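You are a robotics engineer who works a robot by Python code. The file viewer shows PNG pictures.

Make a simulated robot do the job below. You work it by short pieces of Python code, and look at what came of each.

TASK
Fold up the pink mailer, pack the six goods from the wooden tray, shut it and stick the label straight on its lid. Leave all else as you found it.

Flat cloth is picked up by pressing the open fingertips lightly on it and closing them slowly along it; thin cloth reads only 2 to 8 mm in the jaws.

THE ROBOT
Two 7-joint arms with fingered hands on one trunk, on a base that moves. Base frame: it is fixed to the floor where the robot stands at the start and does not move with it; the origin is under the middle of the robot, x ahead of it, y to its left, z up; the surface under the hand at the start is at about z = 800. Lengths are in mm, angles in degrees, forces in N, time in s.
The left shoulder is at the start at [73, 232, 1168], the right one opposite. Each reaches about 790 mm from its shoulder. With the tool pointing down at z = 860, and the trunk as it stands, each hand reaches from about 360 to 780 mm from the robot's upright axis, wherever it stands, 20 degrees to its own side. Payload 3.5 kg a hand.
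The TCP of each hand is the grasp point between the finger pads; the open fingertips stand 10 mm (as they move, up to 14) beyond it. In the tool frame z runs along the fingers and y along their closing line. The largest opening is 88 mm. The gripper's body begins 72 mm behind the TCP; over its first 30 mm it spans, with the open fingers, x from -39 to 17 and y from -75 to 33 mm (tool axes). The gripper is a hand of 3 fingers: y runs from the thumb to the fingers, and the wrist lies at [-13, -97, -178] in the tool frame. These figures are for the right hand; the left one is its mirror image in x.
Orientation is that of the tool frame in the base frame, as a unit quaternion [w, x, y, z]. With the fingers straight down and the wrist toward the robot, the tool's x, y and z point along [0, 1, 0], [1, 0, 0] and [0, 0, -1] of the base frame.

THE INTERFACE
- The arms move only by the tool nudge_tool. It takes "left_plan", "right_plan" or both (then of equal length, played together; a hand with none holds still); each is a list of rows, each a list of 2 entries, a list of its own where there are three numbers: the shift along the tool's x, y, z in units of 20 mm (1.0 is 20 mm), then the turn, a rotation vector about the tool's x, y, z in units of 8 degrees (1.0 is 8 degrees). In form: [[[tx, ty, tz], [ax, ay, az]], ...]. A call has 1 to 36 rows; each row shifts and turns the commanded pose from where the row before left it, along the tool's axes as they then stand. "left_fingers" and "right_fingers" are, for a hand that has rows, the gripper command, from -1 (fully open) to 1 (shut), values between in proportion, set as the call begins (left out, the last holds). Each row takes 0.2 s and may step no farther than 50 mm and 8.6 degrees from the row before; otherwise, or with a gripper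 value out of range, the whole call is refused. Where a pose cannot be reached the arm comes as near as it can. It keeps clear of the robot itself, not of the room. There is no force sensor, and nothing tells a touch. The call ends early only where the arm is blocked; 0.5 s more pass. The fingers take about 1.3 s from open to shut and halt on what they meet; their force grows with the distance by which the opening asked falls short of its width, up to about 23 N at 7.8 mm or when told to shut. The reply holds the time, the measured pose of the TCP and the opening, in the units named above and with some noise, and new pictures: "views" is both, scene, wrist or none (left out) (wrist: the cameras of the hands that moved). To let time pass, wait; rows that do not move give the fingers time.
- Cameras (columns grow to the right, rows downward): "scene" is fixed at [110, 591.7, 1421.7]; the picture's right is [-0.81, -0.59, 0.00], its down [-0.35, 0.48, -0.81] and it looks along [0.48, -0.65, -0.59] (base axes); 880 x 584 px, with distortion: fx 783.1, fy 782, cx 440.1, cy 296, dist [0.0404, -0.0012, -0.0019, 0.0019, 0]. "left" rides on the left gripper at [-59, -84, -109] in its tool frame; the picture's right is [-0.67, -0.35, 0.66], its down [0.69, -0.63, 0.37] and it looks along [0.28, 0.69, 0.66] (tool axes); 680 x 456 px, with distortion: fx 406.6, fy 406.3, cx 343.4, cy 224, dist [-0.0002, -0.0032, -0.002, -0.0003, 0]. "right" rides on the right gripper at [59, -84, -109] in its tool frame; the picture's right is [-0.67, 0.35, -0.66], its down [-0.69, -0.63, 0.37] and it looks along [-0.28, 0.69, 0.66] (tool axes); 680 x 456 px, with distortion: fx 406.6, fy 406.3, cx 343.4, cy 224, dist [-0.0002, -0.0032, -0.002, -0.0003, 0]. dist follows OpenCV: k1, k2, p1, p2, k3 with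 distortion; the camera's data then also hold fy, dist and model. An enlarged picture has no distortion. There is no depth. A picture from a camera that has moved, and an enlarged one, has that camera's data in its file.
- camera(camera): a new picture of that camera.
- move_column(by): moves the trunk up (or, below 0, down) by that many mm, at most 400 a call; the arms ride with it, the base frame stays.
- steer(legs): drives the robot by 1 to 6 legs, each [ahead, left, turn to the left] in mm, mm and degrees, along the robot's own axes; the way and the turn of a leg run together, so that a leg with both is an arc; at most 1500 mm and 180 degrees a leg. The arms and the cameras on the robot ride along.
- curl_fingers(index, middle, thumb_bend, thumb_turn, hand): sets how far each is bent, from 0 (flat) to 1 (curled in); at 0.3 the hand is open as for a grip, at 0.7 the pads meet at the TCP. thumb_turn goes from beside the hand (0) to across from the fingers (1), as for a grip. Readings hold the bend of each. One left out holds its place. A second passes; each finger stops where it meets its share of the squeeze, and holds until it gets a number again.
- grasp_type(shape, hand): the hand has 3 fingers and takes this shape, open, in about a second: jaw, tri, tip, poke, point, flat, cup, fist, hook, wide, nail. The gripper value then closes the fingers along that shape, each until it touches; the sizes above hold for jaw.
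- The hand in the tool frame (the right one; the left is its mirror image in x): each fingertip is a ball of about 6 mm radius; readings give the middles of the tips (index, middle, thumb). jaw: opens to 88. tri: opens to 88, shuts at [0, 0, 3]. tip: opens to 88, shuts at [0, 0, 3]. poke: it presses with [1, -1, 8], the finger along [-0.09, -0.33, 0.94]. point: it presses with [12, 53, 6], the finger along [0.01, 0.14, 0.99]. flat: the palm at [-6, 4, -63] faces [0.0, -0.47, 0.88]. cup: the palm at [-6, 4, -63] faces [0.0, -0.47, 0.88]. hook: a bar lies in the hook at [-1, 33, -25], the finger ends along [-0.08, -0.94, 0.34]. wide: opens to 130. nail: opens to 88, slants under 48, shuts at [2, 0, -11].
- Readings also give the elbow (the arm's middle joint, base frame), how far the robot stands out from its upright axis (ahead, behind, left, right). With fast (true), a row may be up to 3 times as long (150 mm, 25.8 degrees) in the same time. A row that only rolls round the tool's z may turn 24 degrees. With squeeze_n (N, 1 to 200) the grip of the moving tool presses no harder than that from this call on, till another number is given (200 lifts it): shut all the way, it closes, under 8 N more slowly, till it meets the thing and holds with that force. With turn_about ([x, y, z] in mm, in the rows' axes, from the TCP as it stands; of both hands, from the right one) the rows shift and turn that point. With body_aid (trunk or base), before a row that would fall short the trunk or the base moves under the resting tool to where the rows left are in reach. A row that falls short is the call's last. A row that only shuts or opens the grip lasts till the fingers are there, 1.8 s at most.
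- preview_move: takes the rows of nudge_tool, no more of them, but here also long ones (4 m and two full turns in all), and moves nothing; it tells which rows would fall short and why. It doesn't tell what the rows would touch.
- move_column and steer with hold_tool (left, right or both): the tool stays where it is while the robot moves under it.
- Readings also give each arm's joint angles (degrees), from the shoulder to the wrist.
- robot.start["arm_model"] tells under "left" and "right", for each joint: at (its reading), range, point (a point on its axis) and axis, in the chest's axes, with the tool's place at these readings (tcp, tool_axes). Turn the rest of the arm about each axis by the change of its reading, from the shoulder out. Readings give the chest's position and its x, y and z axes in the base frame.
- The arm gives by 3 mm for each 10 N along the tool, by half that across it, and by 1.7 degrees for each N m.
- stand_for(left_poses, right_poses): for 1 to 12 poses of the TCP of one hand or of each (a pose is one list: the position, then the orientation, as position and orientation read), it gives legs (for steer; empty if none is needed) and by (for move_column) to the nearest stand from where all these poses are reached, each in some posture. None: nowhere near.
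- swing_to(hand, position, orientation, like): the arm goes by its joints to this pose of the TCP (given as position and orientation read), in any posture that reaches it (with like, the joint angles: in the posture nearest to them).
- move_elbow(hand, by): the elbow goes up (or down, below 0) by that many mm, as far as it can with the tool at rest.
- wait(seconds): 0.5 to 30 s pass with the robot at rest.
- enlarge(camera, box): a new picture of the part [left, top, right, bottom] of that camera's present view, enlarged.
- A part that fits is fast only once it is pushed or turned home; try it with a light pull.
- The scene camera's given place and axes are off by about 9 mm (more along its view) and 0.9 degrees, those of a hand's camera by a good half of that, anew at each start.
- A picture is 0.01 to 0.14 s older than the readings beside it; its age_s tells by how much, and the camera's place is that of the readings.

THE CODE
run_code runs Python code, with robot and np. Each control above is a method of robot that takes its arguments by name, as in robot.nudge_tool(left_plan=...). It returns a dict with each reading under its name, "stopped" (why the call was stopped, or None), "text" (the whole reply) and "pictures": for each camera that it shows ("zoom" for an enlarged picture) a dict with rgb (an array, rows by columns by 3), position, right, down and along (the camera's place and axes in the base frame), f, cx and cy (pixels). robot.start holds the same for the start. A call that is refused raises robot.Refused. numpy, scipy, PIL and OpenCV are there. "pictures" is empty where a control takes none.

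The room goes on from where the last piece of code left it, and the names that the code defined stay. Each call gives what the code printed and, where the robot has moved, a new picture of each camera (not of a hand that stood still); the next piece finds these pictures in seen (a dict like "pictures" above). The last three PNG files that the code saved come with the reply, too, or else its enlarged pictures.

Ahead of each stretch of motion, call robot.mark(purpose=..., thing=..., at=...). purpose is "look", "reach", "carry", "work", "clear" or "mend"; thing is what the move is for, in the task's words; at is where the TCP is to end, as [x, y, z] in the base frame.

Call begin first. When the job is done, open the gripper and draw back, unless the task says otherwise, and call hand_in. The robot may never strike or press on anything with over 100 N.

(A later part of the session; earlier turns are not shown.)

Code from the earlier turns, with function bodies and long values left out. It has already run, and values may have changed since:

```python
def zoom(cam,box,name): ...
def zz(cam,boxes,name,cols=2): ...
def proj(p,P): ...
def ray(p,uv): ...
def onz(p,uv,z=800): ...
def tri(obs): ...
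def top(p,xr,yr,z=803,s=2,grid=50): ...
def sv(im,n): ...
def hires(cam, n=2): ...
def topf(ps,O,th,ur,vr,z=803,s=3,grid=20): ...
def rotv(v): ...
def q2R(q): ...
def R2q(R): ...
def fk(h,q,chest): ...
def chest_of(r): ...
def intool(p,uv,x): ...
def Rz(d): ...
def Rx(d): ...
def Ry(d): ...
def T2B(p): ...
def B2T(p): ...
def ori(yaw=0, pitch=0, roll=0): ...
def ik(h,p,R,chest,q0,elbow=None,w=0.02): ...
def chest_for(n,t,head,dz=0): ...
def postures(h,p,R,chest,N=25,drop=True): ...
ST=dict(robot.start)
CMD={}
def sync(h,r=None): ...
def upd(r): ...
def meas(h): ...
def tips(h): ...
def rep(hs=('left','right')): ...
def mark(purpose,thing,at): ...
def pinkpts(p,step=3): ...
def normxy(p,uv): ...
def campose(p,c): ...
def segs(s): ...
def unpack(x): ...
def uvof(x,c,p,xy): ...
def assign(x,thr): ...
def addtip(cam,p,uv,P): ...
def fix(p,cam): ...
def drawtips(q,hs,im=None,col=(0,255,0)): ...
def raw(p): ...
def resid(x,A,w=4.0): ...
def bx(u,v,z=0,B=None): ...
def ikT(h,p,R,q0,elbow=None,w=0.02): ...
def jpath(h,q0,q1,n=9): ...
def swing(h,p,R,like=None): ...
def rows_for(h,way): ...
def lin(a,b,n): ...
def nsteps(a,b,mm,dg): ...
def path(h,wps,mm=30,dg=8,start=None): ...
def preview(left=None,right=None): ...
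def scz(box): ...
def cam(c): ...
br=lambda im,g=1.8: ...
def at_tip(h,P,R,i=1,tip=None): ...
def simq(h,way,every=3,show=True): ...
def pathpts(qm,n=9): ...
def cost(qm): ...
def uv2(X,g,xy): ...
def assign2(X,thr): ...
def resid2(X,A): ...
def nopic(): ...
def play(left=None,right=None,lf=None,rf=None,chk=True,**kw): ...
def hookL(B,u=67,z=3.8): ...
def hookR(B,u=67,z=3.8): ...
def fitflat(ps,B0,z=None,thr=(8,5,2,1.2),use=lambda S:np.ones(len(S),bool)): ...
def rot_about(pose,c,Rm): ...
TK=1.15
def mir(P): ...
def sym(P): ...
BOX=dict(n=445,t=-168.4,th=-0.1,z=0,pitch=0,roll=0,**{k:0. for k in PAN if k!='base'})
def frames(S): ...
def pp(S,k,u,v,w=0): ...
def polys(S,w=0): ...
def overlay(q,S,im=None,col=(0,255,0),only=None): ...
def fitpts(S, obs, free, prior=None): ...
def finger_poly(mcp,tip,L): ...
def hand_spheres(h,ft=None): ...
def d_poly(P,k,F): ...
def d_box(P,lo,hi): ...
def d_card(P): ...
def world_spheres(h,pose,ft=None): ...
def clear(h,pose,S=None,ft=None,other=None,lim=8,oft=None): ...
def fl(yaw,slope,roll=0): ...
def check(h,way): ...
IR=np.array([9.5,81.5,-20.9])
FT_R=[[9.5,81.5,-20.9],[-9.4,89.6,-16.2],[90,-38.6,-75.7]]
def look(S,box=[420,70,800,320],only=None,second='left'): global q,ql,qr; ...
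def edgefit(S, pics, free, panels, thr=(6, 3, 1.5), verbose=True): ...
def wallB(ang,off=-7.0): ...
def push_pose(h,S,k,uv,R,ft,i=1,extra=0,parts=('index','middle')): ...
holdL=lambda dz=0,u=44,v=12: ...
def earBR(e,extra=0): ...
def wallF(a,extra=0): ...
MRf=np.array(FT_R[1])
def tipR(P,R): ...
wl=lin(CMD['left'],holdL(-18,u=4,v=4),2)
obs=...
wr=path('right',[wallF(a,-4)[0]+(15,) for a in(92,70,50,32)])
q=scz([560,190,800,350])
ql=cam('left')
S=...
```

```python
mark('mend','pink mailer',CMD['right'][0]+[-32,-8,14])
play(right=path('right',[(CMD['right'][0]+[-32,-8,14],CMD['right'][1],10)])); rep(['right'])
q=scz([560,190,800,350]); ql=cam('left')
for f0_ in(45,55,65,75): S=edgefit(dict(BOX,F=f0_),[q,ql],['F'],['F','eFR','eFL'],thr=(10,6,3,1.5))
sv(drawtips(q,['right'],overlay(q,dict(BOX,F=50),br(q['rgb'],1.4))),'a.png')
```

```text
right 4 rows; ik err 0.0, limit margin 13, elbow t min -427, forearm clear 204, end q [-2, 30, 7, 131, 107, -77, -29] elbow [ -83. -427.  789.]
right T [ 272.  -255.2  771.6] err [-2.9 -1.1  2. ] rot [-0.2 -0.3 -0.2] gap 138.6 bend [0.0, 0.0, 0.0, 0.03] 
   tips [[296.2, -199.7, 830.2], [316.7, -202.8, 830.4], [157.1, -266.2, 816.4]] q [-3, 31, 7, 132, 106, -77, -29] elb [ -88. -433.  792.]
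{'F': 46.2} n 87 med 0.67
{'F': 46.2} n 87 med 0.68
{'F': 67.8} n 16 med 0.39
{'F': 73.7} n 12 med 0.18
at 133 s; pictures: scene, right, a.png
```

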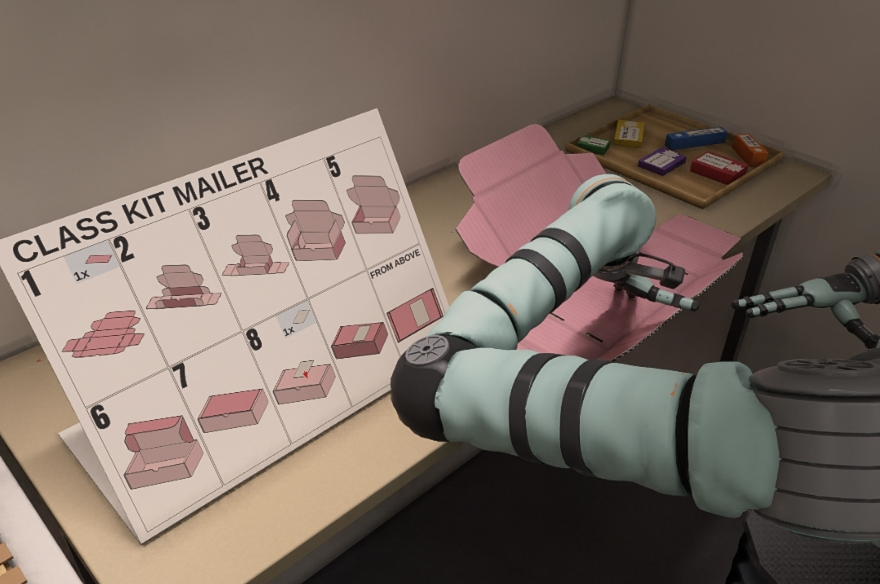

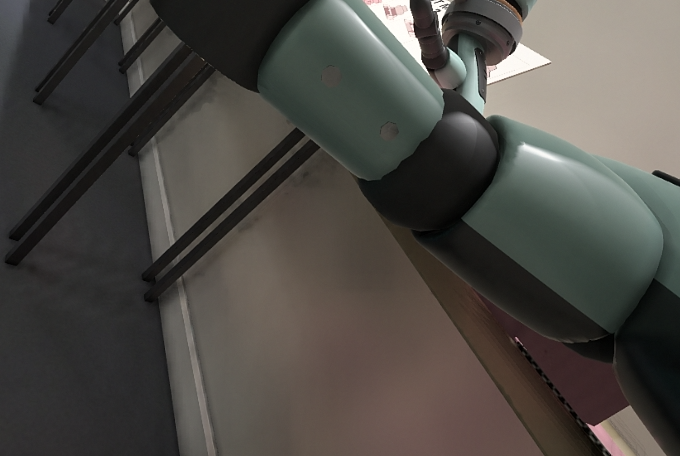

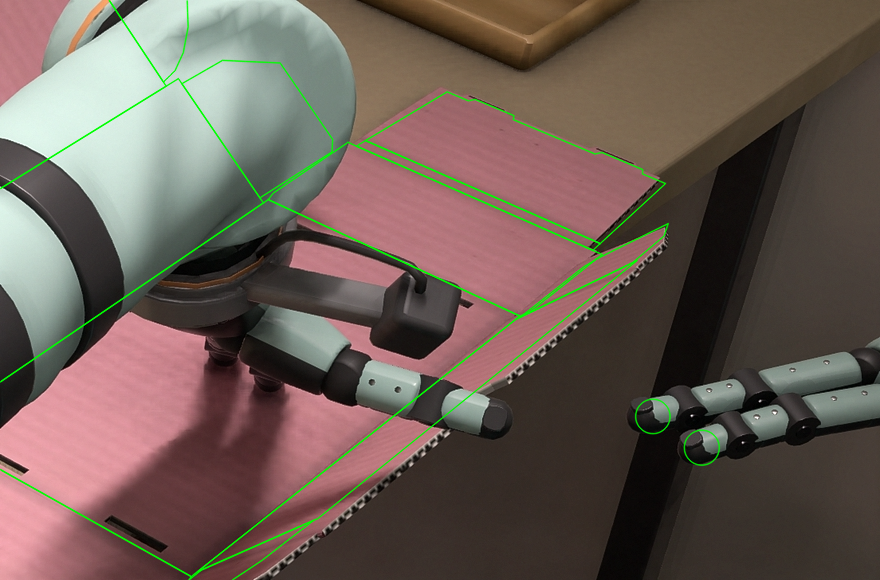

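```python
BOX.update(n=453.5,t=-151,th=2.7,F=46,B=38.5,eBR=96)
def push_pose(h,S,k,uv,R,ft,i=1,extra=0,parts=('index','middle'),side=-1):
    F=frames(S); Rk,tk=F[k]; nrm=Rk[:,2]*(-side); N,C,r=hand_spheres(h,ft); m=np.isin(N,parts); C=C[m]@R.T; r=r[m]
    p0=Rk@np.array([uv[0],uv[1],0.])+tk-R@np.array(ft[i],float); w=-60
    for it in range(60):
        d=(d_poly(p0+nrm*w+C,k,F)-r).min()
        if d<0.15 or w>-6: break
        w+=max(d,0.15)
    return (p0+nrm*(w+extra),R)
def earOut(e,extra=0):
    S=dict(BOX,eBR=e,B=np.interp(e,[10,96],[33,38.5])); R=fl(np.interp(e,[10,96],[62,50]),np.interp(e,[10,96],[48,62]))
    return push_pose('right',S,'eBR',(86,-105-40),R,FT_R,i=1,extra=extra,side=1),S
for e in(100,80,60,40,25,10):
    ps,S=earOut(e); o=ikT('right',*ps,[39,42,-14,111,83,-87,17]); print(e,(ps[0]+np.array(FT_R)[:2]@ps[1].T).round(0).tolist(),clear('right',ps,S,ft=FT_R,other=meas('left'),lim=6),'ik %.1f'%o[1],o[2][3].round(0))
FT_L=[[-9.5,81.5,-20.9],[9.4,89.6,-16.2],[-90,-38.6,-75.7]]; ML_=np.array(FT_L[1])
def BXv(): return [BOX['n'],BOX['t'],BOX['th']]
def holdlow(dz=0,u=14,v=-45,yaw=-25,sl=25): return at_tip('left',bx(u,v,6+dz,BXv()),fl(yaw,sl),tip=ML_)
for B,l in[(130,0),(150,0),(160,-10),(160,-20),(165,-25)]:
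    print(B,l,clear('left',holdlow(),dict(BOX,B=B,lid=l,F=10,eBR=0),ft=FT_L,lim=4))
print([ (F_,clear('left',holdlow(),dict(BOX,F=F_),ft=FT_L,lim=1)) for F_ in(46,30,20)])
o=ikT('left',*holdlow(),[64,22,-65,110,34,-98,99]); print(o[0].round(0),o[1],o[2][3])
def wallB2(a,extra=0,r=None):
    S=dict(BOX,B=a,eBR=np.interp(a,[40,90,100],[20,20,0]),lid=0,F=15); R=fl(np.interp(a,[35,65,100,130,165],[79,83,95,92,84]),np.interp(a,[35,65,100,130,165],[22,17,13,18,26]))
    return push_pose('right',S,'B',(57+(r or np.interp(a,[35,100,165],[49,48,44])),-80),R,FT_R,i=0,extra=extra),S
for a in(35,50,70,90,110,130,150,165):
    ps,S=wallB2(a); o=ikT('right',*ps,[63,36,-12,53,121,-106,-43]); print(a,(ps[0]+np.array(FT_R)[:2]@ps[1].T).round(0).tolist(),clear('right',ps,S,ft=FT_R,other=holdlow(),oft=FT_L,lim=4),'ik %.1f'%o[1])
nopic()
```

```text
100 [[496.0, -223.0, 855.0], [514.0, -230.0, 848.0]] middle/eBR 0 ik 0.0 [ 222. -478.  969.]
80 [[494.0, -243.0, 858.0], [513.0, -250.0, 851.0]] middle/eBR 0 ik 0.0 [ 208. -490.  963.]
60 [[498.0, -262.0, 856.0], [517.0, -267.0, 849.0]] middle/eBR 0 ik 0.0 [ 197. -494.  950.]
40 [[503.0, -275.0, 849.0], [523.0, -279.0, 843.0]] middle/eBR -0 ik 0.0 [ 191. -492.  937.]
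25 [[508.0, -283.0, 842.0], [528.0, -286.0, 836.0]] middle/eBR 0 ik 0.0 [ 190. -487.  927.]
10 [[514.0, -288.0, 834.0], [534.0, -291.0, 828.0]] middle/eBR -0 ik 0.0 [ 191. -481.  917.]
130 0 middle/table 2, index/base 2, middle/base -0
150 0 middle/table 2, index/base 2, middle/base -0, wrist/tuck -17
160 -10 middle/table 2, index/base 2, middle/base -0, middle/B -4, middle/lid -5, palm/lid -2, wrist/lid 2, wrist/tuck -27
160 -20 middle/table 2, index/base 2, middle/base -0, middle/B -4, middle/lid -4, wrist/tuck -0
165 -25 middle/table 2, index/base 2, middle/base -0, index/B -1, middle/B -7, index/lid -1, middle/lid -7, palm/lid 3, wrist/tuck -4
[(46, 'middle/base -0, thumb/F -3, palm/F -10'), (30, 'middle/base -0, thumb/F -12'), (20, 'middle/base -0, thumb/F -3')]
[  61.   18.  -64.  113.   35. -109.  103.] 7.209721198737948e-05 [300.31797716 180.19753072 846.97566444]
35 [[565.0, -226.0, 813.0], [586.0, -220.0, 812.0]] index/B 0, index/eBR -1, palm/eBR -3, middle/wR 2 ik 0.0
50 [[558.0, -226.0, 827.0], [579.0, -220.0, 826.0]] index/B 0, index/eBR 0, palm/eBR 3 ik 0.0
70 [[543.0, -227.0, 842.0], [562.0, -219.0, 841.0]] index/B 0, index/eBR -0 ik 0.0
90 [[522.0, -228.0, 849.0], [541.0, -218.0, 849.0]] index/B 0, index/eBR 0 ik 0.0
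110 [[505.0, -229.0, 848.0], [523.0, -218.0, 847.0]] index/B 0, index/eBR 2 ik 0.0
130 [[490.0, -229.0, 841.0], [509.0, -219.0, 840.0]] index/B 0, index/eBR 3 ik 0.0
150 [[479.0, -230.0, 830.0], [498.0, -222.0, 828.0]] index/B 0 ik 0.0
165 [[474.0, -230.0, 819.0], [493.0, -223.0, 817.0]] index/B -0, middle/B 3, index/other 4 ik 0.0
at 133 s; pictures: a.png
```

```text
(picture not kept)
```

```python
e100,_=earOut(100,-4)
W=[tipR((350,-225,880),fl(55,30))+(30,),tipR((450,-222,895),fl(50,52))+(35,),tipR((508,-222,880),fl(50,62))+(25,),e100+(14,)]+[earOut(e,2)[0]+(12,) for e in(80,60,40,22,8)]
wr=path('right',W)
n0=len(path('right',W[:4])); print([clear('right',w,BOX,ft=FT_R,other=meas('left'),lim=4) for w in wr[:n0]])
mark('work','pink mailer',wr[-1][0])
play(right=wr); rep(['right'])
q=scz([560,140,760,273]); sv(drawtips(q,['right'],overlay(q,dict(BOX,eBR=10,B=33),br(q['rgb'],1.4),only=['B','eBR','wR','iR'])),'a.png')
```

```text
['', '', '', '', '', '', '', '', '', '', '', '']
right 23 rows; ik err 0.0, limit margin 7, elbow t min -545, forearm clear 136, end q [58, 49, -19, 81, 113, -108, -9] elbow [ 190. -487.  925.]
right T [ 482.3 -366.9  822. ] err [-2.4  0.1  1.5] rot [-0.1 -0.1 -0.4] gap 138.6 bend [0.0, 0.0, 0.0, 0.03] 
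   tips [[513.3, -289.2, 831.8], [531.3, -291.5, 827.0], [389.1, -349.7, 901.6]] q [58, 52, -22, 84, 114, -104, -9] elb [ 188. -498.  937.]
at 139 s; pictures: scene, right, a.png
```

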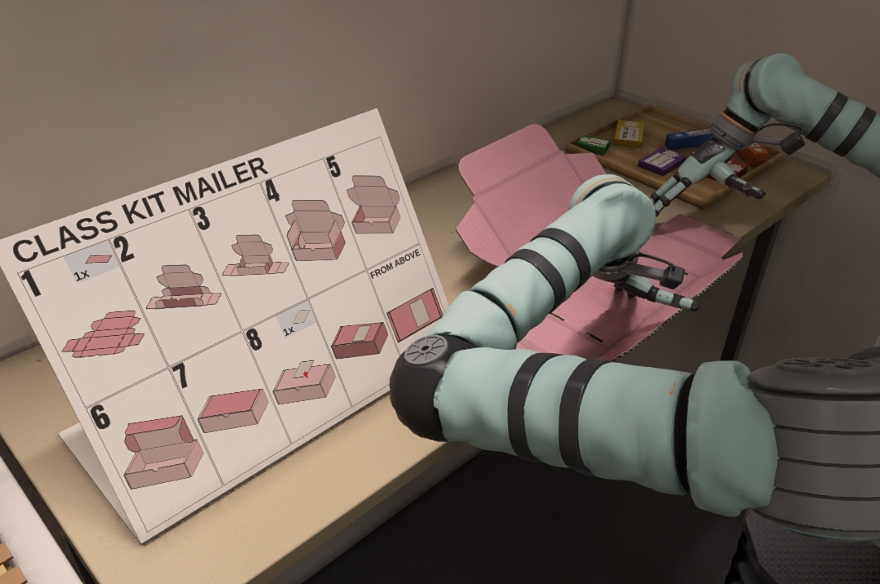

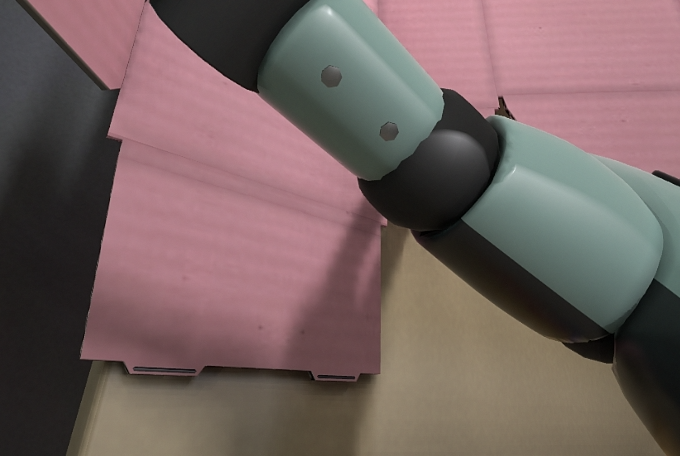

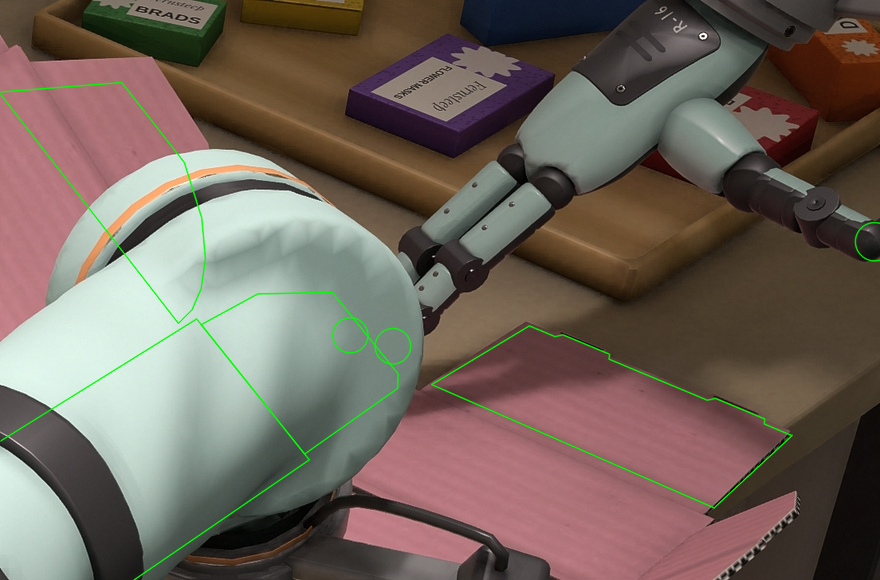

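```python
print([(sl,F_,clear('left',holdlow(0,8,-45,-22,sl),dict(BOX,F=F_),ft=FT_L,lim=2)) for sl,F_ in[(45,46),(35,46),(25,15),(17,0),(17,-10)]])
print([(B,l,clear('left',holdlow(0,8,-45,-22,17),dict(BOX,B=B,lid=l,F=-10,eBR=0),ft=FT_L,lim=3)) for B,l in[(162,-5),(162,-12)]])
wl=path('left',[(CMD['left'][0]+[0,0,24],CMD['left'][1],13),holdlow(10,8,-45,-30,48)+(22,),holdlow(-10,8,-45,-28,45)+(7,)])
nl=len(wl); wl+=path('left',[holdlow(-14,8,-45,-25,32)+(30,),holdlow(-19,8,-45,-22,18)+(30,)],dg=4,start=wl[-1])
b35,_=wallB2(33,-2); tipb=b35[0]+b35[1]@MRf; hd=np.array([np.cos(np.radians(79)),np.sin(np.radians(79)),0])
R35=fl(79,26)
wr=path('right',[tipR((535,-325,838),fl(68,40))+(18,),tipR(tipb-hd*105+[0,0,4],R35)+(18,),tipR(tipb-hd*50+[0,0,0],R35)+(18,),b35+(14,)])
print([clear('right',w,dict(BOX,eBR=18),ft=FT_R,lim=1) for w in wr[2:]])
mark('reach','pink mailer',b35[0])
play(left=wl,right=wr); rep()
look(dict(BOX,F=0,eBR=18),box=[440,90,820,400])
```

```text
[(45, 46, 'middle/base -0'), (35, 46, 'middle/base -0, thumb/F -2'), (25, 15, 'middle/base -0, thumb/F 2'), (17, 0, 'index/base 1, middle/base -0, thumb/F -0'), (17, -10, 'index/base 1, middle/base -0')]
[(162, -5, 'index/table 3, middle/table 2, index/base 1, middle/base -0, middle/B -2, middle/lid -2, wrist/tuck -14'), (162, -12, 'index/table 3, middle/table 2, index/base 1, middle/base -0, middle/B -2, middle/lid -2')]
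['', '', '', '', '', '', '', '', '', '', '', '', 'palm/eBR 1']
left 19 rows; ik err 0.0, limit margin 32, elbow t min 167, forearm clear 60, end q [73, 21, -84, 109, 32, -108, 128] elbow [336. 167. 897.]
right 15 rows; ik err 3.7, limit margin 1, elbow t min -493, forearm clear 49, end q [79, 38, -56, 30, 159, -90, -68] elbow [ 269. -409.  966.]
Traceback (most recent call last):
  File "code76", line 11, in <module>
    play(left=wl,right=wr); rep()
    ~~~~^^^^^^^^^^^^^^^^^^
  File "code28", line 11, in play
    if chk and not all([check(h,w) for h,w in W.items()]): raise RuntimeError('path check failed')
                                                           ^^^^^^^^^^^^^^^^^^^^^^^^^^^^^^^^^^^^^^^
RuntimeError: path check failed
at 139 s; pictures: none, as the robot has not moved
```

```python
def wallB2(a,extra=0):
    S=dict(BOX,B=a,eBR=np.interp(a,[40,90,100],[20,20,0]),lid=0,F=0); R=fl(np.interp(a,[35,65,100,130,165],[72,77,94,94,86]),np.interp(a,[35,65,100,130,165],[23,18,13,16,24]))
    return push_pose('right',S,'B',(57+np.interp(a,[35,100,165],[47,47,44]),-80),R,FT_R,i=0,extra=extra),S
b35,_=wallB2(35,-2); tipb=b35[0]+b35[1]@MRf; hd=np.array([np.cos(np.radians(72)),np.sin(np.radians(72)),0]); print(tipb)
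R35=fl(72,26)
wr=path('right',[tipR((535,-325,838),fl(66,40))+(18,),tipR(tipb-hd*108+[0,0,4],R35)+(18,),tipR(tipb-hd*50,R35)+(18,),b35+(14,)])
print([clear('right',w,dict(BOX,eBR=18),ft=FT_R,lim=1) for w in wr[2:]])
play(left=wl,right=wr); rep()
look(dict(BOX,F=0,eBR=18),box=[440,90,820,400])
```

```text
[ 586.94640192 -222.90944945  806.6191228 ]
['', '', '', '', '', '', '', '', 'middle/table 1', 'middle/table 1', 'middle/table 1, index/eBR -0', 'middle/table 1, index/eBR -2, palm/eBR -4', 'middle/table 1, index/eBR -3, palm/eBR -7']
left 19 rows; ik err 0.0, limit margin 32, elbow t min 167, forearm clear 60, end q [73, 21, -84, 109, 32, -108, 128] elbow [336. 167. 897.]
right 15 rows; ik err 0.0, limit margin 38, elbow t min -496, forearm clear 50, end q [63, 32, -12, 50, 118, -96, -47] elbow [ 234. -412.  899.]
left T [ 389.5 -176.9  747.4] err [-0.  -1.1  8.3] rot [-1.2 -1.6  0. ] gap 138.1 bend [0.0, 0.0, 0.09, 0.0] 
   tips [[446.4, -209.3, 805.9], [463.1, -195.5, 807.5], [297.2, -236.7, 809.9]] q [73, 21, -84, 111, 30, -110, 129] elb [334. 168. 896.]
right T [ 554.7 -297.4  764.2] err [ 1.5 -1.2  0.7] rot [ 0. -0. -0.] gap 138.6 bend [0.0, 0.0, 0.0, 0.03] 
   tips [[567.4, -226.8, 808.3], [588.4, -224.6, 806.0], [450.5, -326.8, 824.2]] q [62, 32, -13, 52, 118, -96, -46] elb [ 231. -417.  899.]
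at 143 s; pictures: scene, right, left, a.png
```

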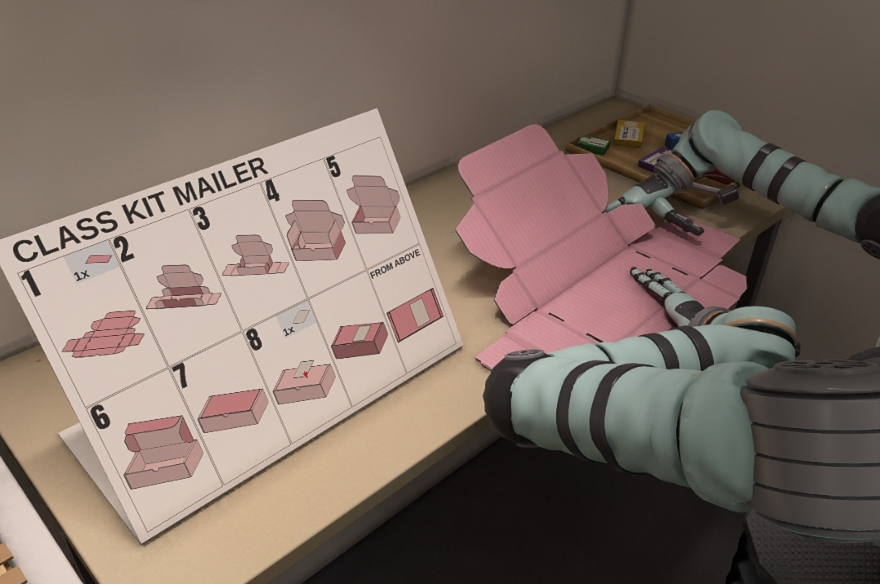

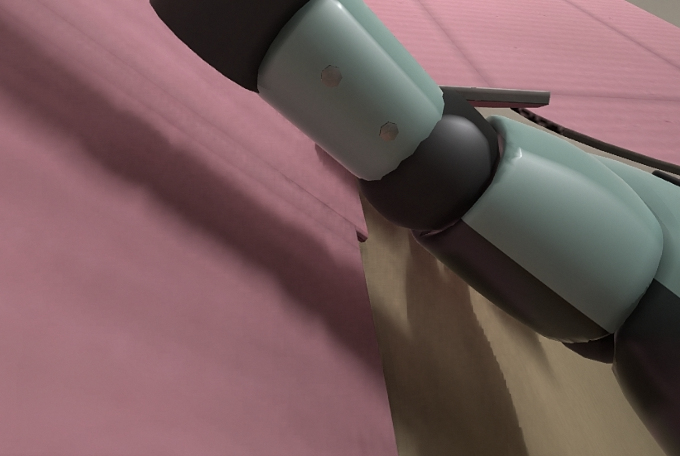

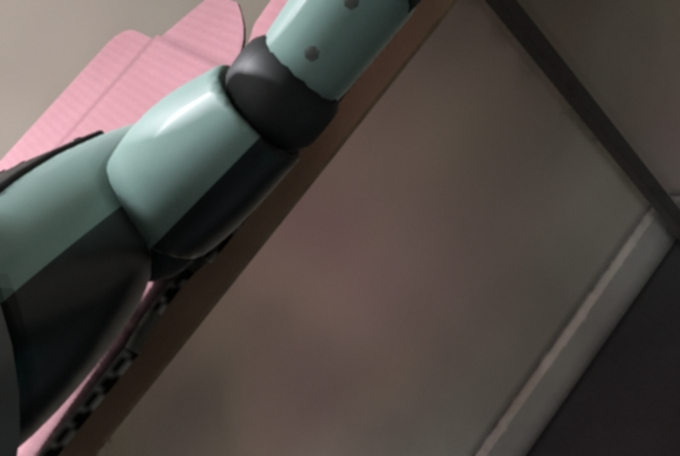

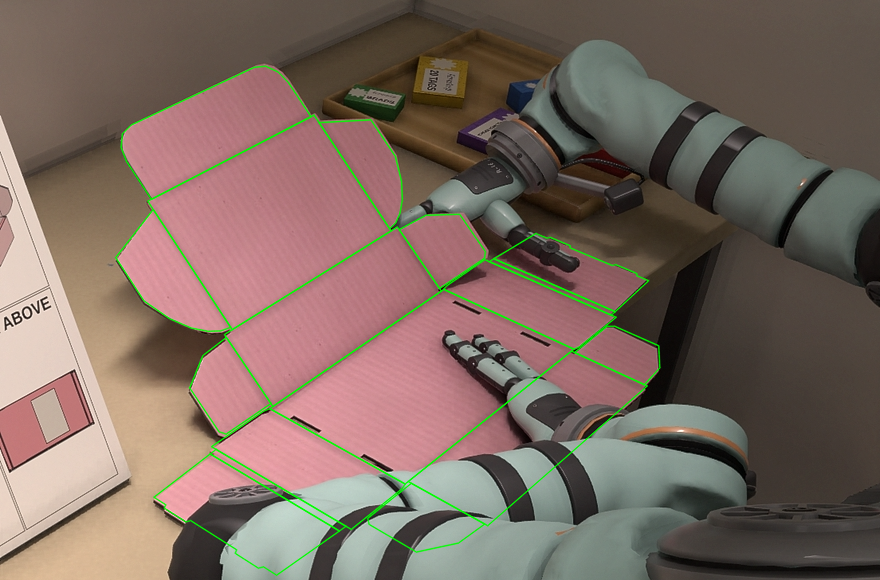

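```python
wr=path('right',[wallB2(a,np.interp(a,[35,60,100],[0,5,10]))[0]+(10,) for a in(45,56,67,78,89,100,110,120)])
mark('work','pink mailer',wallB2(165,8)[0][0])
play(right=wr); rep()
look(dict(BOX,F=0,eBR=0,B=118),box=[440,90,820,400])
```

```text
right 9 rows; ik err 0.0, limit margin 21, elbow t min -420, forearm clear 52, end q [66, 32, -12, 43, 142, -124, -48] elbow [ 243. -411.  912.]
left T [ 388.2 -177.5  747.7] err [-1.3 -1.8  8.6] rot [-1.6 -2.4 -0.4] gap 140.5 bend [0.0, 0.0, 0.02, 0.04] 
   tips [[444.8, -212.3, 808.3], [460.0, -197.4, 809.4], [290.7, -232.4, 799.7]] q [73, 21, -85, 111, 29, -110, 129] elb [332. 165. 897.]
right T [ 505.6 -293.9  789.3] err [ 2.9 -1.2  4.4] rot [ 1.1  1.9 -1.5] gap 144.1 bend [0.0, 0.0, 0.0, 0.03] 
   tips [[503.9, -232.2, 847.5], [513.2, -221.0, 844.2], [420.4, -366.7, 841.8]] q [65, 33, -13, 44, 144, -123, -46] elb [ 240. -415.  911.]
at 146 s; pictures: scene, right, a.png
```

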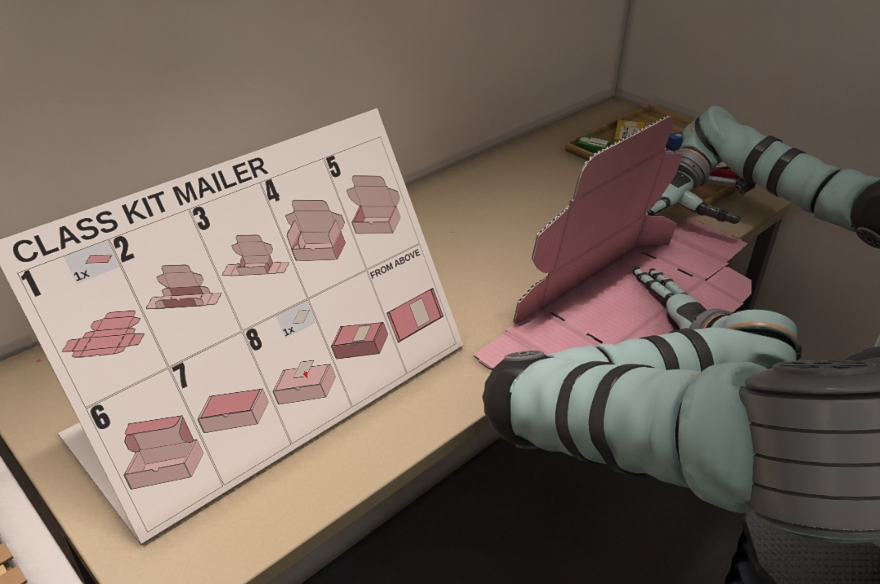

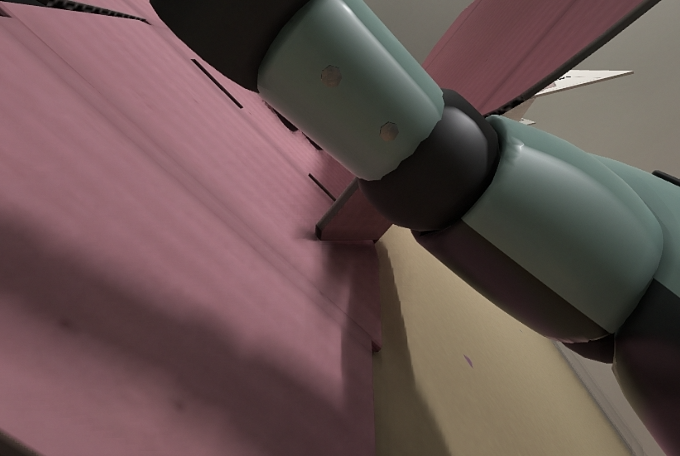

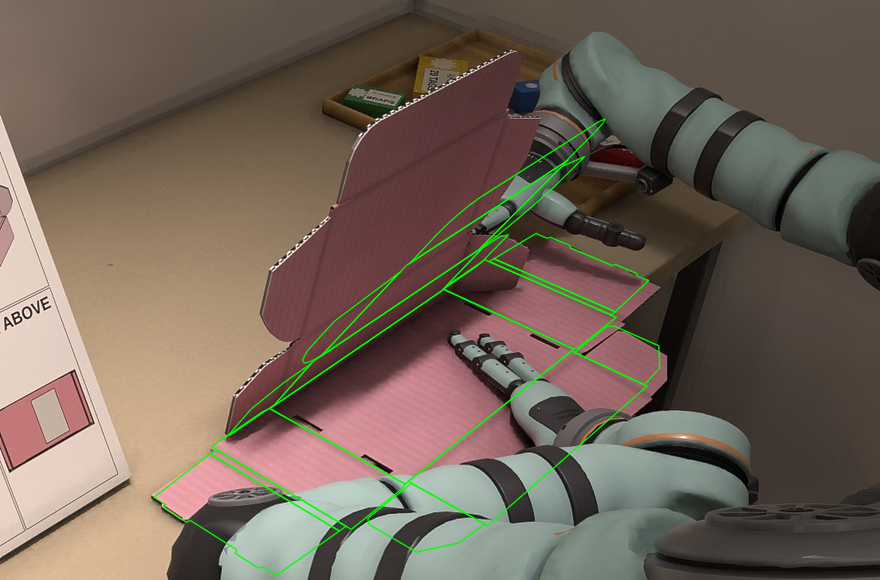

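```python
mark('mend','pink mailer',wallB2(50)[0][0])
wr=path('right',[wallB2(a,-2)[0]+(16,) for a in(100,78,58,46)])
play(right=wr); rep()
look(dict(BOX,F=0,eBR=30,B=58),box=[440,90,820,400])
S=edgefit(dict(BOX,F=0,eBR=30,B=58),[q],['n','t','th'],['iL','iR','oR','eFR'],thr=(10,6,3,1.5))
S=edgefit(S,[q],['B','lid'],['tuck','wL','wR','eBL'],thr=(10,6,3,1.5)); S=edgefit(S,[q],['eBR'],['eBR'],thr=(10,6,3,1.5))
sv(overlay(q,S,br(q['rgb'],1.3)),'a.png')
```

```text
right 7 rows; ik err 0.0, limit margin 12, elbow t min -416, forearm clear 53, end q [64, 33, -14, 49, 122, -98, -49] elbow [ 237. -415.  905.]
left T [ 388.7 -177.5  746.8] err [-0.8 -1.8  7.7] rot [-1.1 -2.  -0.6] gap 139.2 bend [0.0, 0.0, 0.0, 0.0] 
   tips [[444.5, -212.1, 806.7], [462.1, -197.3, 807.2], [293.1, -235.9, 804.3]] q [73, 21, -84, 111, 30, -110, 129] elb [336. 166. 893.]
right T [ 552.3 -295.8  771.9] err [-0.3 -0.4  0. ] rot [ 0.2  0.  -0.2] gap 139.2 bend [0.0, 0.0, 0.0, 0.03] 
   tips [[563.2, -227.4, 819.4], [583.0, -223.6, 817.2], [448.5, -330.1, 829.9]] q [63, 33, -13, 51, 122, -97, -47] elb [ 232. -418.  897.]
{'n': 448.7, 't': -150.0, 'th': 0.9} n 80 med 0.26
{'B': 56.1, 'lid': 0.1} n 162 med 0.49
{'eBR': 32.5} n 23 med 0.34
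at 148 s; pictures: scene, right, a.png
```

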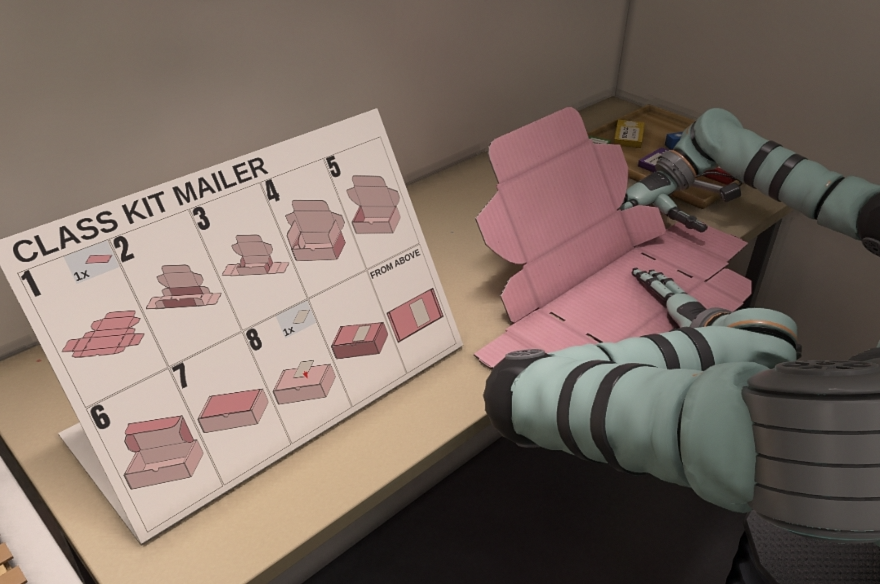

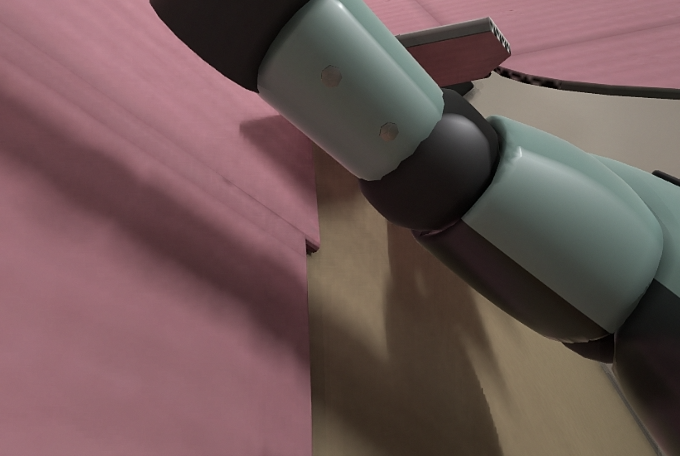

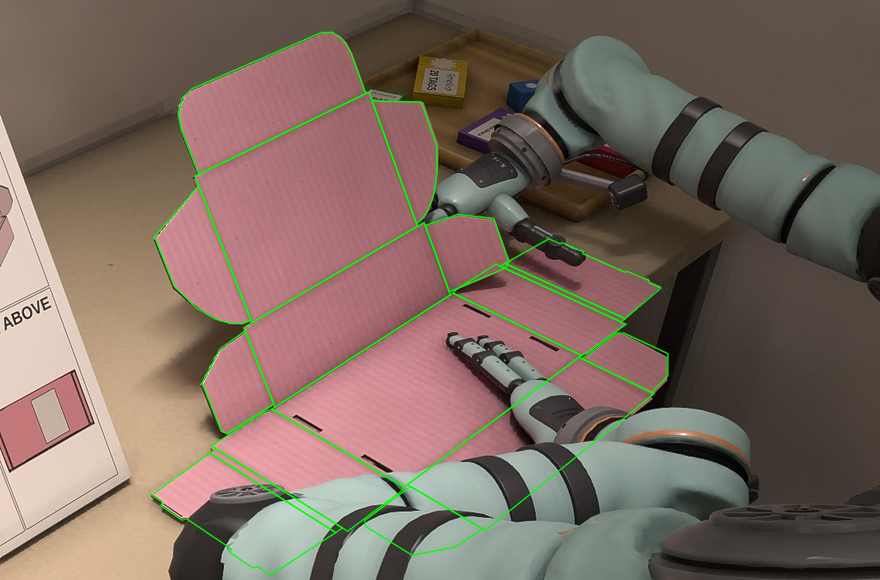

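```python
BOX.update(n=448.7,t=-150.0,th=0.9,B=56,lid=0,eBR=32,F=0)
Rq=fl(74,22); hd=np.array([np.cos(np.radians(74)),np.sin(np.radians(74)),0])
tip0=CMD['right'][0]+CMD['right'][1]@MRf
def earIn(e,B,extra=0,a=40): return push_pose('right',dict(BOX,eBR=e,B=B),'eBR',(88,-105-a),Rq,FT_R,i=1,extra=extra,side=1)
pA=earIn(34,56,-4); pB=earIn(15,54,1); pC=earIn(-4,50,3)
tp=lambda ps:(ps[0]+ps[1]@MRf)
print(tip0.round(0),tp(pA).round(0),tp(pB).round(0),tp(pC).round(0))
def wallB3(a,extra=0):
    S=dict(BOX,B=a,eBR=0,lid=0,F=0); R=fl(np.interp(a,[45,65,100,130,165],[76,80,96,95,88]),np.interp(a,[45,65,100,130,165],[19,17,15,17,24]))
    r=np.interp(a,[45,70,95,165],[58,66,76,72])
    P=pp(S,'B',57+r,np.interp(a,[45,90],[-84,-76]),-8.5+extra); return at_tip('right',P,R,tip=IR),S
b0,_=wallB3(48)
W=[tipR(tip0-hd*60+[0,0,4],Rq)+(22,),tipR((556,-328,826),Rq)+(22,),tipR((510,-328,842),Rq)+(22,),pA+(18,),pB+(10,),pC+(8,)]
w1=path('right',W); print([clear('right',w,BOX,ft=FT_R,other=meas('left'),lim=2) for w in w1[:-4]])
play(right=w1); rep(['right'])
q=scz([560,140,760,273]); S=edgefit(dict(BOX,B=51,eBR=0),[q],['B','eBR'],['wR','eBR'],thr=(8,4,1.5)); sv(drawtips(q,['right'],overlay(q,S,br(q['rgb'],1.4),only=['B','eBR','wR','iR'])),'a.png')
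```

```text
[ 584. -222.  818.] [ 497. -280.  845.] [ 513. -291.  836.] [ 527. -294.  826.]
['', '', '', '', '', '', '', '', '', '', 'middle/eBR -4', '', 'middle/eBR -1', 'middle/eBR -7']
right 18 rows; ik err 0.0, limit margin 28, elbow t min -487, forearm clear 48, end q [54, 42, -9, 61, 130, -105, -44] elbow [ 185. -468.  893.]
right T [ 494.1 -370.3  783.7] err [-1.9 -2.6  2.7] rot [ 1.4 -0.3 -0. ] gap 137.6 bend [0.02, 0.0, 0.0, 0.03] 
   tips [[500.8, -302.8, 830.2], [524.2, -298.2, 829.6], [390.4, -405.7, 841.3]] q [53, 43, -8, 63, 132, -105, -43] elb [ 182. -474.  891.]
{'B': 42.5, 'eBR': 10.8} n 24 med 0.56
at 152 s; pictures: scene, right, a.png
```

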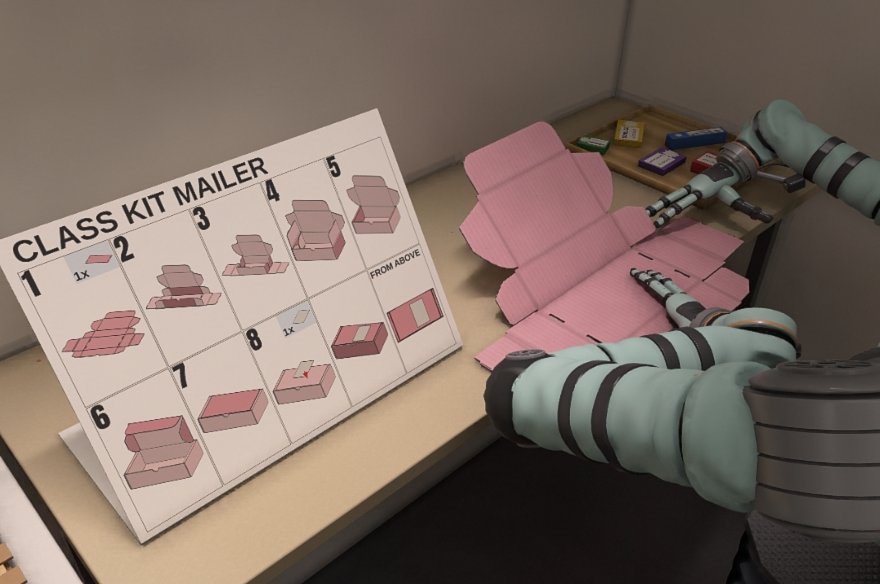

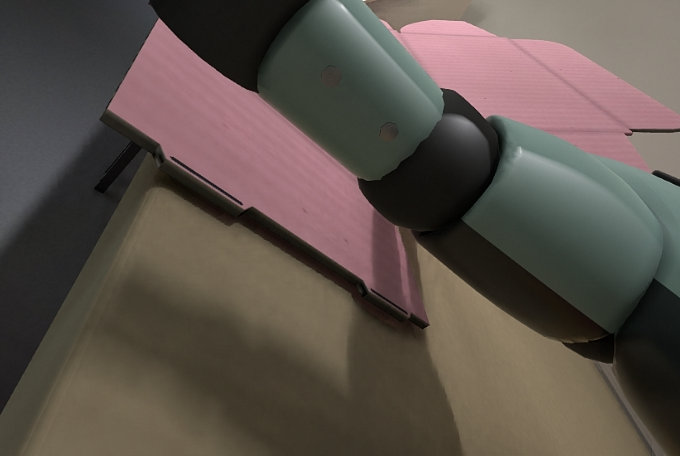

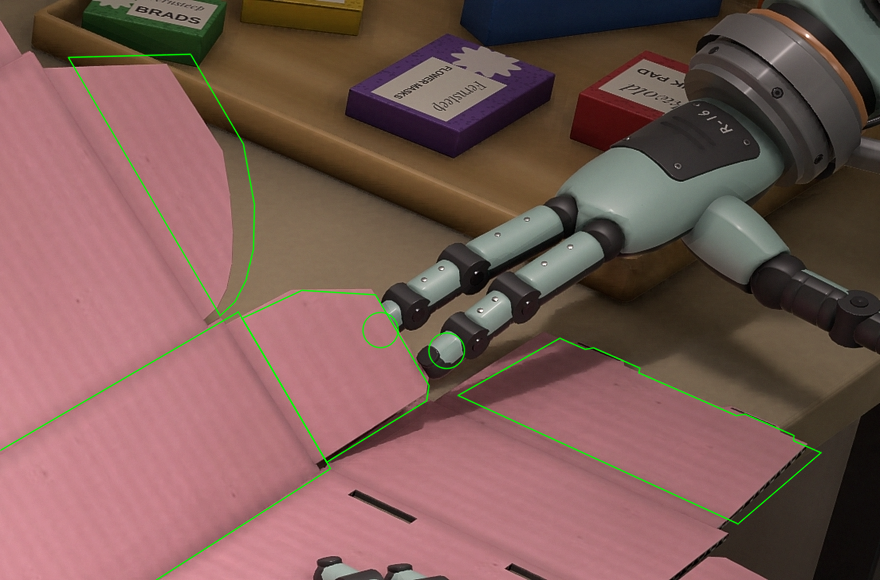

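```python
q=scz([440,90,820,400])
S=edgefit(dict(BOX,B=42,eBR=20),[q],['n','t','th'],['iL','iR','oR','eFR'],thr=(10,6,3,1.5))
S=edgefit(S,[q],['B'],['tuck','wL','wR','eBL'],thr=(10,6,3,1.5)); S=edgefit(S,[q],['B','lid'],['tuck','wL','wR','eBL'],thr=(3,1.5))
q2=scz([560,140,760,273])
S=fitpts(S,[(q2,(374,290),'eBR',99.5,-157.6,TK),(q2,(429,384),'eBR',63.5,-157.6,TK),(q2,(296,291),'eBR',113.5,-132,TK)],['eBR'])
print(clear('right',meas('right'),S,lim=6))
sv(overlay(q,S,br(q['rgb'],1.3)),'a.png')
```

```text
{'n': 449.4, 't': -148.0, 'th': 2.2} n 74 med 0.32
{'B': 42.7} n 160 med 0.41
{'B': 41.9, 'lid': 1.2} n 161 med 0.42
{'eBR': 19.6} res [1.7 2.7 2.2]
index/eBR 5, middle/eBR -4
at 152 s; pictures: a.png
```

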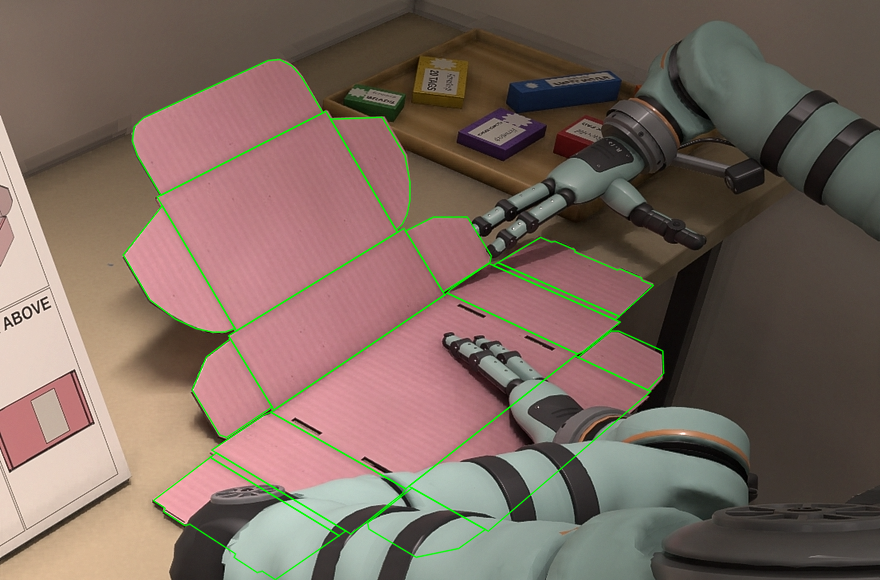

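```python
BOX.update(n=449.4,t=-148,th=2.2,B=44,lid=1,eBR=22)
Rq2=fl(72,34)
def earIn(e,B,extra=0,a=36): return push_pose('right',dict(BOX,eBR=e,B=B),'eBR',(88,-105-a),Rq2,FT_R,i=1,extra=extra,side=1)
pA=earIn(30,48,-6); pB=earIn(12,40,1); pC=earIn(-6,34,3)
W=[tipR((520,-316,836),fl(74,26))+(12,),tipR((505,-312,858),Rq2)+(16,),pA+(16,),pB+(10,),pC+(8,)]
w1=path('right',W); print([(tp(w).round(0).tolist(),clear('right',w,dict(BOX,B=48,eBR=27),ft=FT_R,lim=2)) for w in w1])
play(right=w1); rep(['right'])
q=scz([560,140,760,273]); S=edgefit(dict(BOX,B=36,eBR=0),[q],['B','eBR'],['wR','eBR'],thr=(8,4,1.5)); sv(drawtips(q,['right'],overlay(q,S,br(q['rgb'],1.4),only=['B','eBR','wR','iR'])),'a.png')
```

```text
[([525.0, -301.0, 829.0], 'index/eBR 1'), ([522.0, -309.0, 833.0], ''), ([520.0, -316.0, 836.0], ''), ([515.0, -314.0, 843.0], ''), ([510.0, -313.0, 851.0], ''), ([505.0, -312.0, 858.0], ''), ([507.0, -300.0, 853.0], ''), ([508.0, -288.0, 848.0], ''), ([510.0, -275.0, 844.0], ''), ([516.0, -278.0, 839.0], 'middle/eBR 0'), ([521.0, -281.0, 835.0], 'middle/eBR -6'), ([527.0, -284.0, 831.0], 'index/eBR 1, middle/eBR -5'), ([530.0, -285.0, 827.0], 'index/eBR -4, middle/eBR -0'), ([534.0, -285.0, 823.0], 'index/eBR -7'), ([537.0, -286.0, 819.0], 'index/eBR -2')]
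right 15 rows; ik err 0.0, limit margin 33, elbow t min -506, forearm clear 74, end q [57, 45, -15, 68, 122, -104, -33] elbow [ 194. -474.  909.]
right T [ 500.5 -365.6  792.5] err [-1.   0.2  1. ] rot [ 0.1 -0.1  0.4] gap 139.2 bend [0.0, 0.0, 0.0, 0.03] 
   tips [[514.0, -288.3, 823.7], [536.1, -284.9, 822.0], [400.2, -383.8, 862.7]] q [56, 46, -15, 69, 123, -103, -33] elb [ 192. -478.  910.]
{'B': 29.9, 'eBR': -4.5} n 51 med 0.57
at 156 s; pictures: scene, right, a.png
```

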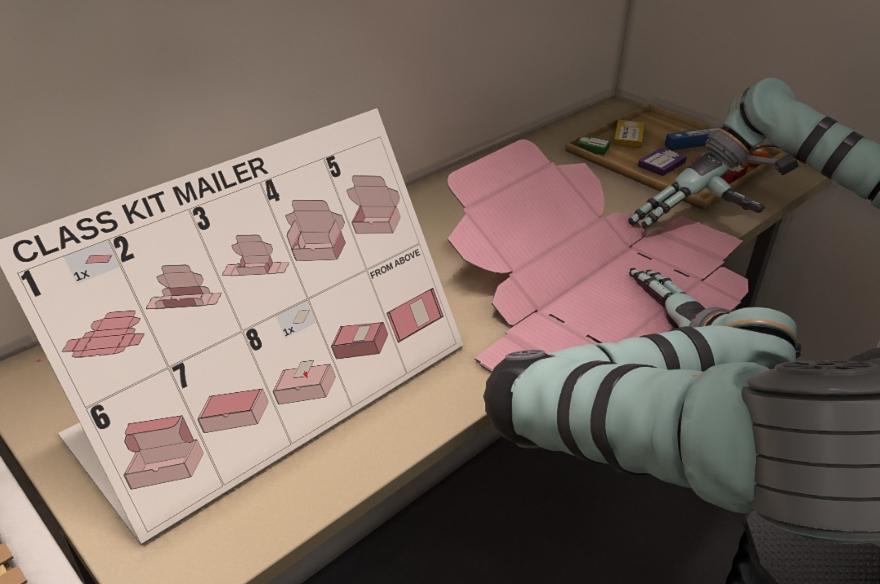

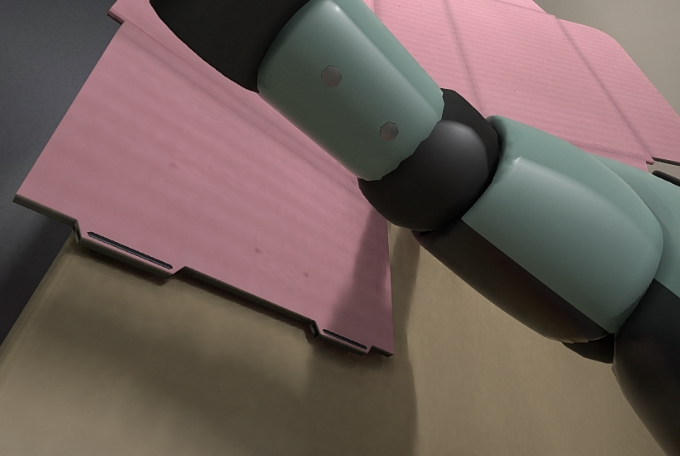

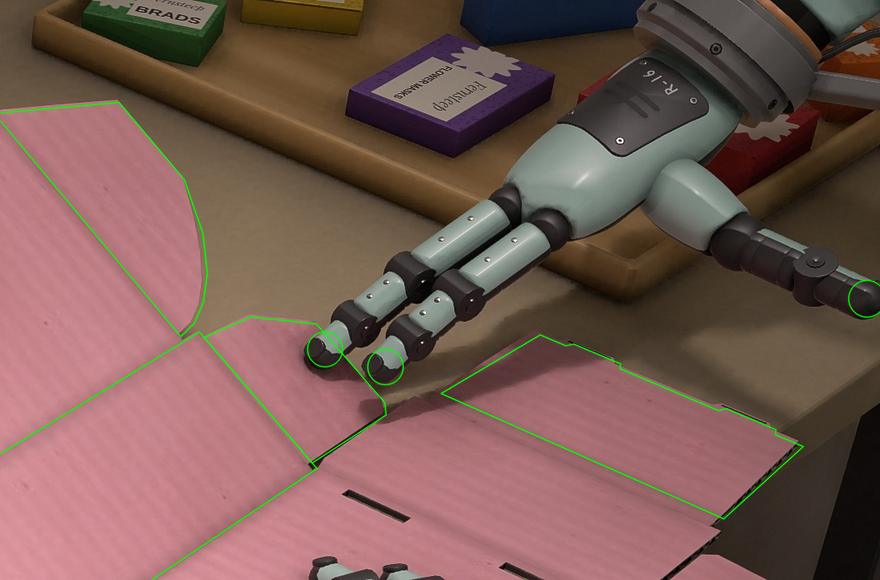

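```python
BOX.update(B=37,eBR=5)
def wallB3(a,extra=0):
    S=dict(BOX,B=a,eBR=0,lid=0,F=0); R=fl(np.interp(a,[30,45,65,90,130,165],[75,77,82,95,95,88]),np.interp(a,[30,45,65,100,130,165],[20,17,14,13,17,24]))
    r=np.interp(a,[30,45,70,90,165],[53,54,64,76,72])
    P=pp(S,'B',57+r,np.interp(a,[30,60,90],[-92,-86,-76]),-8.5+extra); return at_tip('right',P,R,tip=IR),S
def pushed(ps,S,k):
    N,P,r=world_spheres('right',ps,FT_R)
    for e in range(45,-6,-2):
        if (d_poly(P,k,frames(dict(S,**{k:e})))-r).min()<0: return e
for a in(32,40,50,60,70,80,90,110,130,150,163):
    ps,S=wallB3(a); o=ikT('right',*ps,[63,36,-12,53,121,-106,-43]); print(a,tp(ps).round(0),'ear',pushed(ps,S,'eBR'),'wing',pushed(ps,S,'wR'),clear('right',ps,None,ft=FT_R,other=meas('left'),lim=4),'ik %.1f'%o[1])
nopic()
```

```text
32 [ 580. -231.  820.] ear 45 wing 11  ik 0.0
40 [ 577. -229.  828.] ear 45 wing 5  ik 0.0
50 [ 573. -227.  837.] ear 45 wing -1  ik 0.0
60 [ 567. -224.  848.] ear 45 wing 45  ik 0.0
70 [ 559. -220.  858.] ear None wing 45  ik 0.0
80 [ 549. -215.  868.] ear None wing 45  ik 0.0
90 [ 536. -210.  877.] ear None wing None  ik 0.0
110 [ 510. -211.  874.] ear None wing None  ik 0.0
130 [ 486. -212.  862.] ear None wing None  ik 0.0
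150 [ 469. -214.  843.] ear None wing None  ik 0.0
163 [ 462. -216.  828.] ear None wing None index/other 1, middle/other 0 ik 0.0
at 156 s; pictures: a.png
```

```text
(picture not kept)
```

```python
import inspect
print(BOX)
rep()
```

```text
{'n': 449.4, 't': -148, 'th': 2.2, 'z': 0, 'pitch': 0, 'roll': 0, 'F': 0, 'B': 37, 'lid': 1, 'tuck': 0.0, 'eFL': 0.0, 'eBL': 0.0, 'wL': 0.0, 'oL': 0.0, 'sL': 0.0, 'iL': 0.0, 'eFR': 0.0, 'eBR': 5, 'wR': 0.0, 'oR': 0.0, 'sR': 0.0, 'iR': 0.0}
left T [ 388.4 -177.9  746.5] err [-1.  -2.1  7.4] rot [-1.1 -1.8 -0. ] gap 140.1 bend [0.0, 0.0, 0.0, 0.0] 
   tips [[446.9, -209.6, 806.2], [463.6, -194.6, 806.4], [293.7, -237.2, 804.3]] q [73, 21, -84, 111, 30, -110, 129] elb [336. 166. 893.]
right T [ 500.5 -365.6  792.5] err [-1.   0.2  1. ] rot [ 0.1 -0.1  0.4] gap 139.2 bend [0.0, 0.0, 0.0, 0.03] 
   tips [[514.0, -288.3, 823.7], [536.1, -284.9, 822.0], [400.2, -383.8, 862.7]] q [56, 46, -15, 69, 123, -103, -33] elb [ 192. -478.  910.]
at 156 s; pictures: none, as the robot has not moved
```

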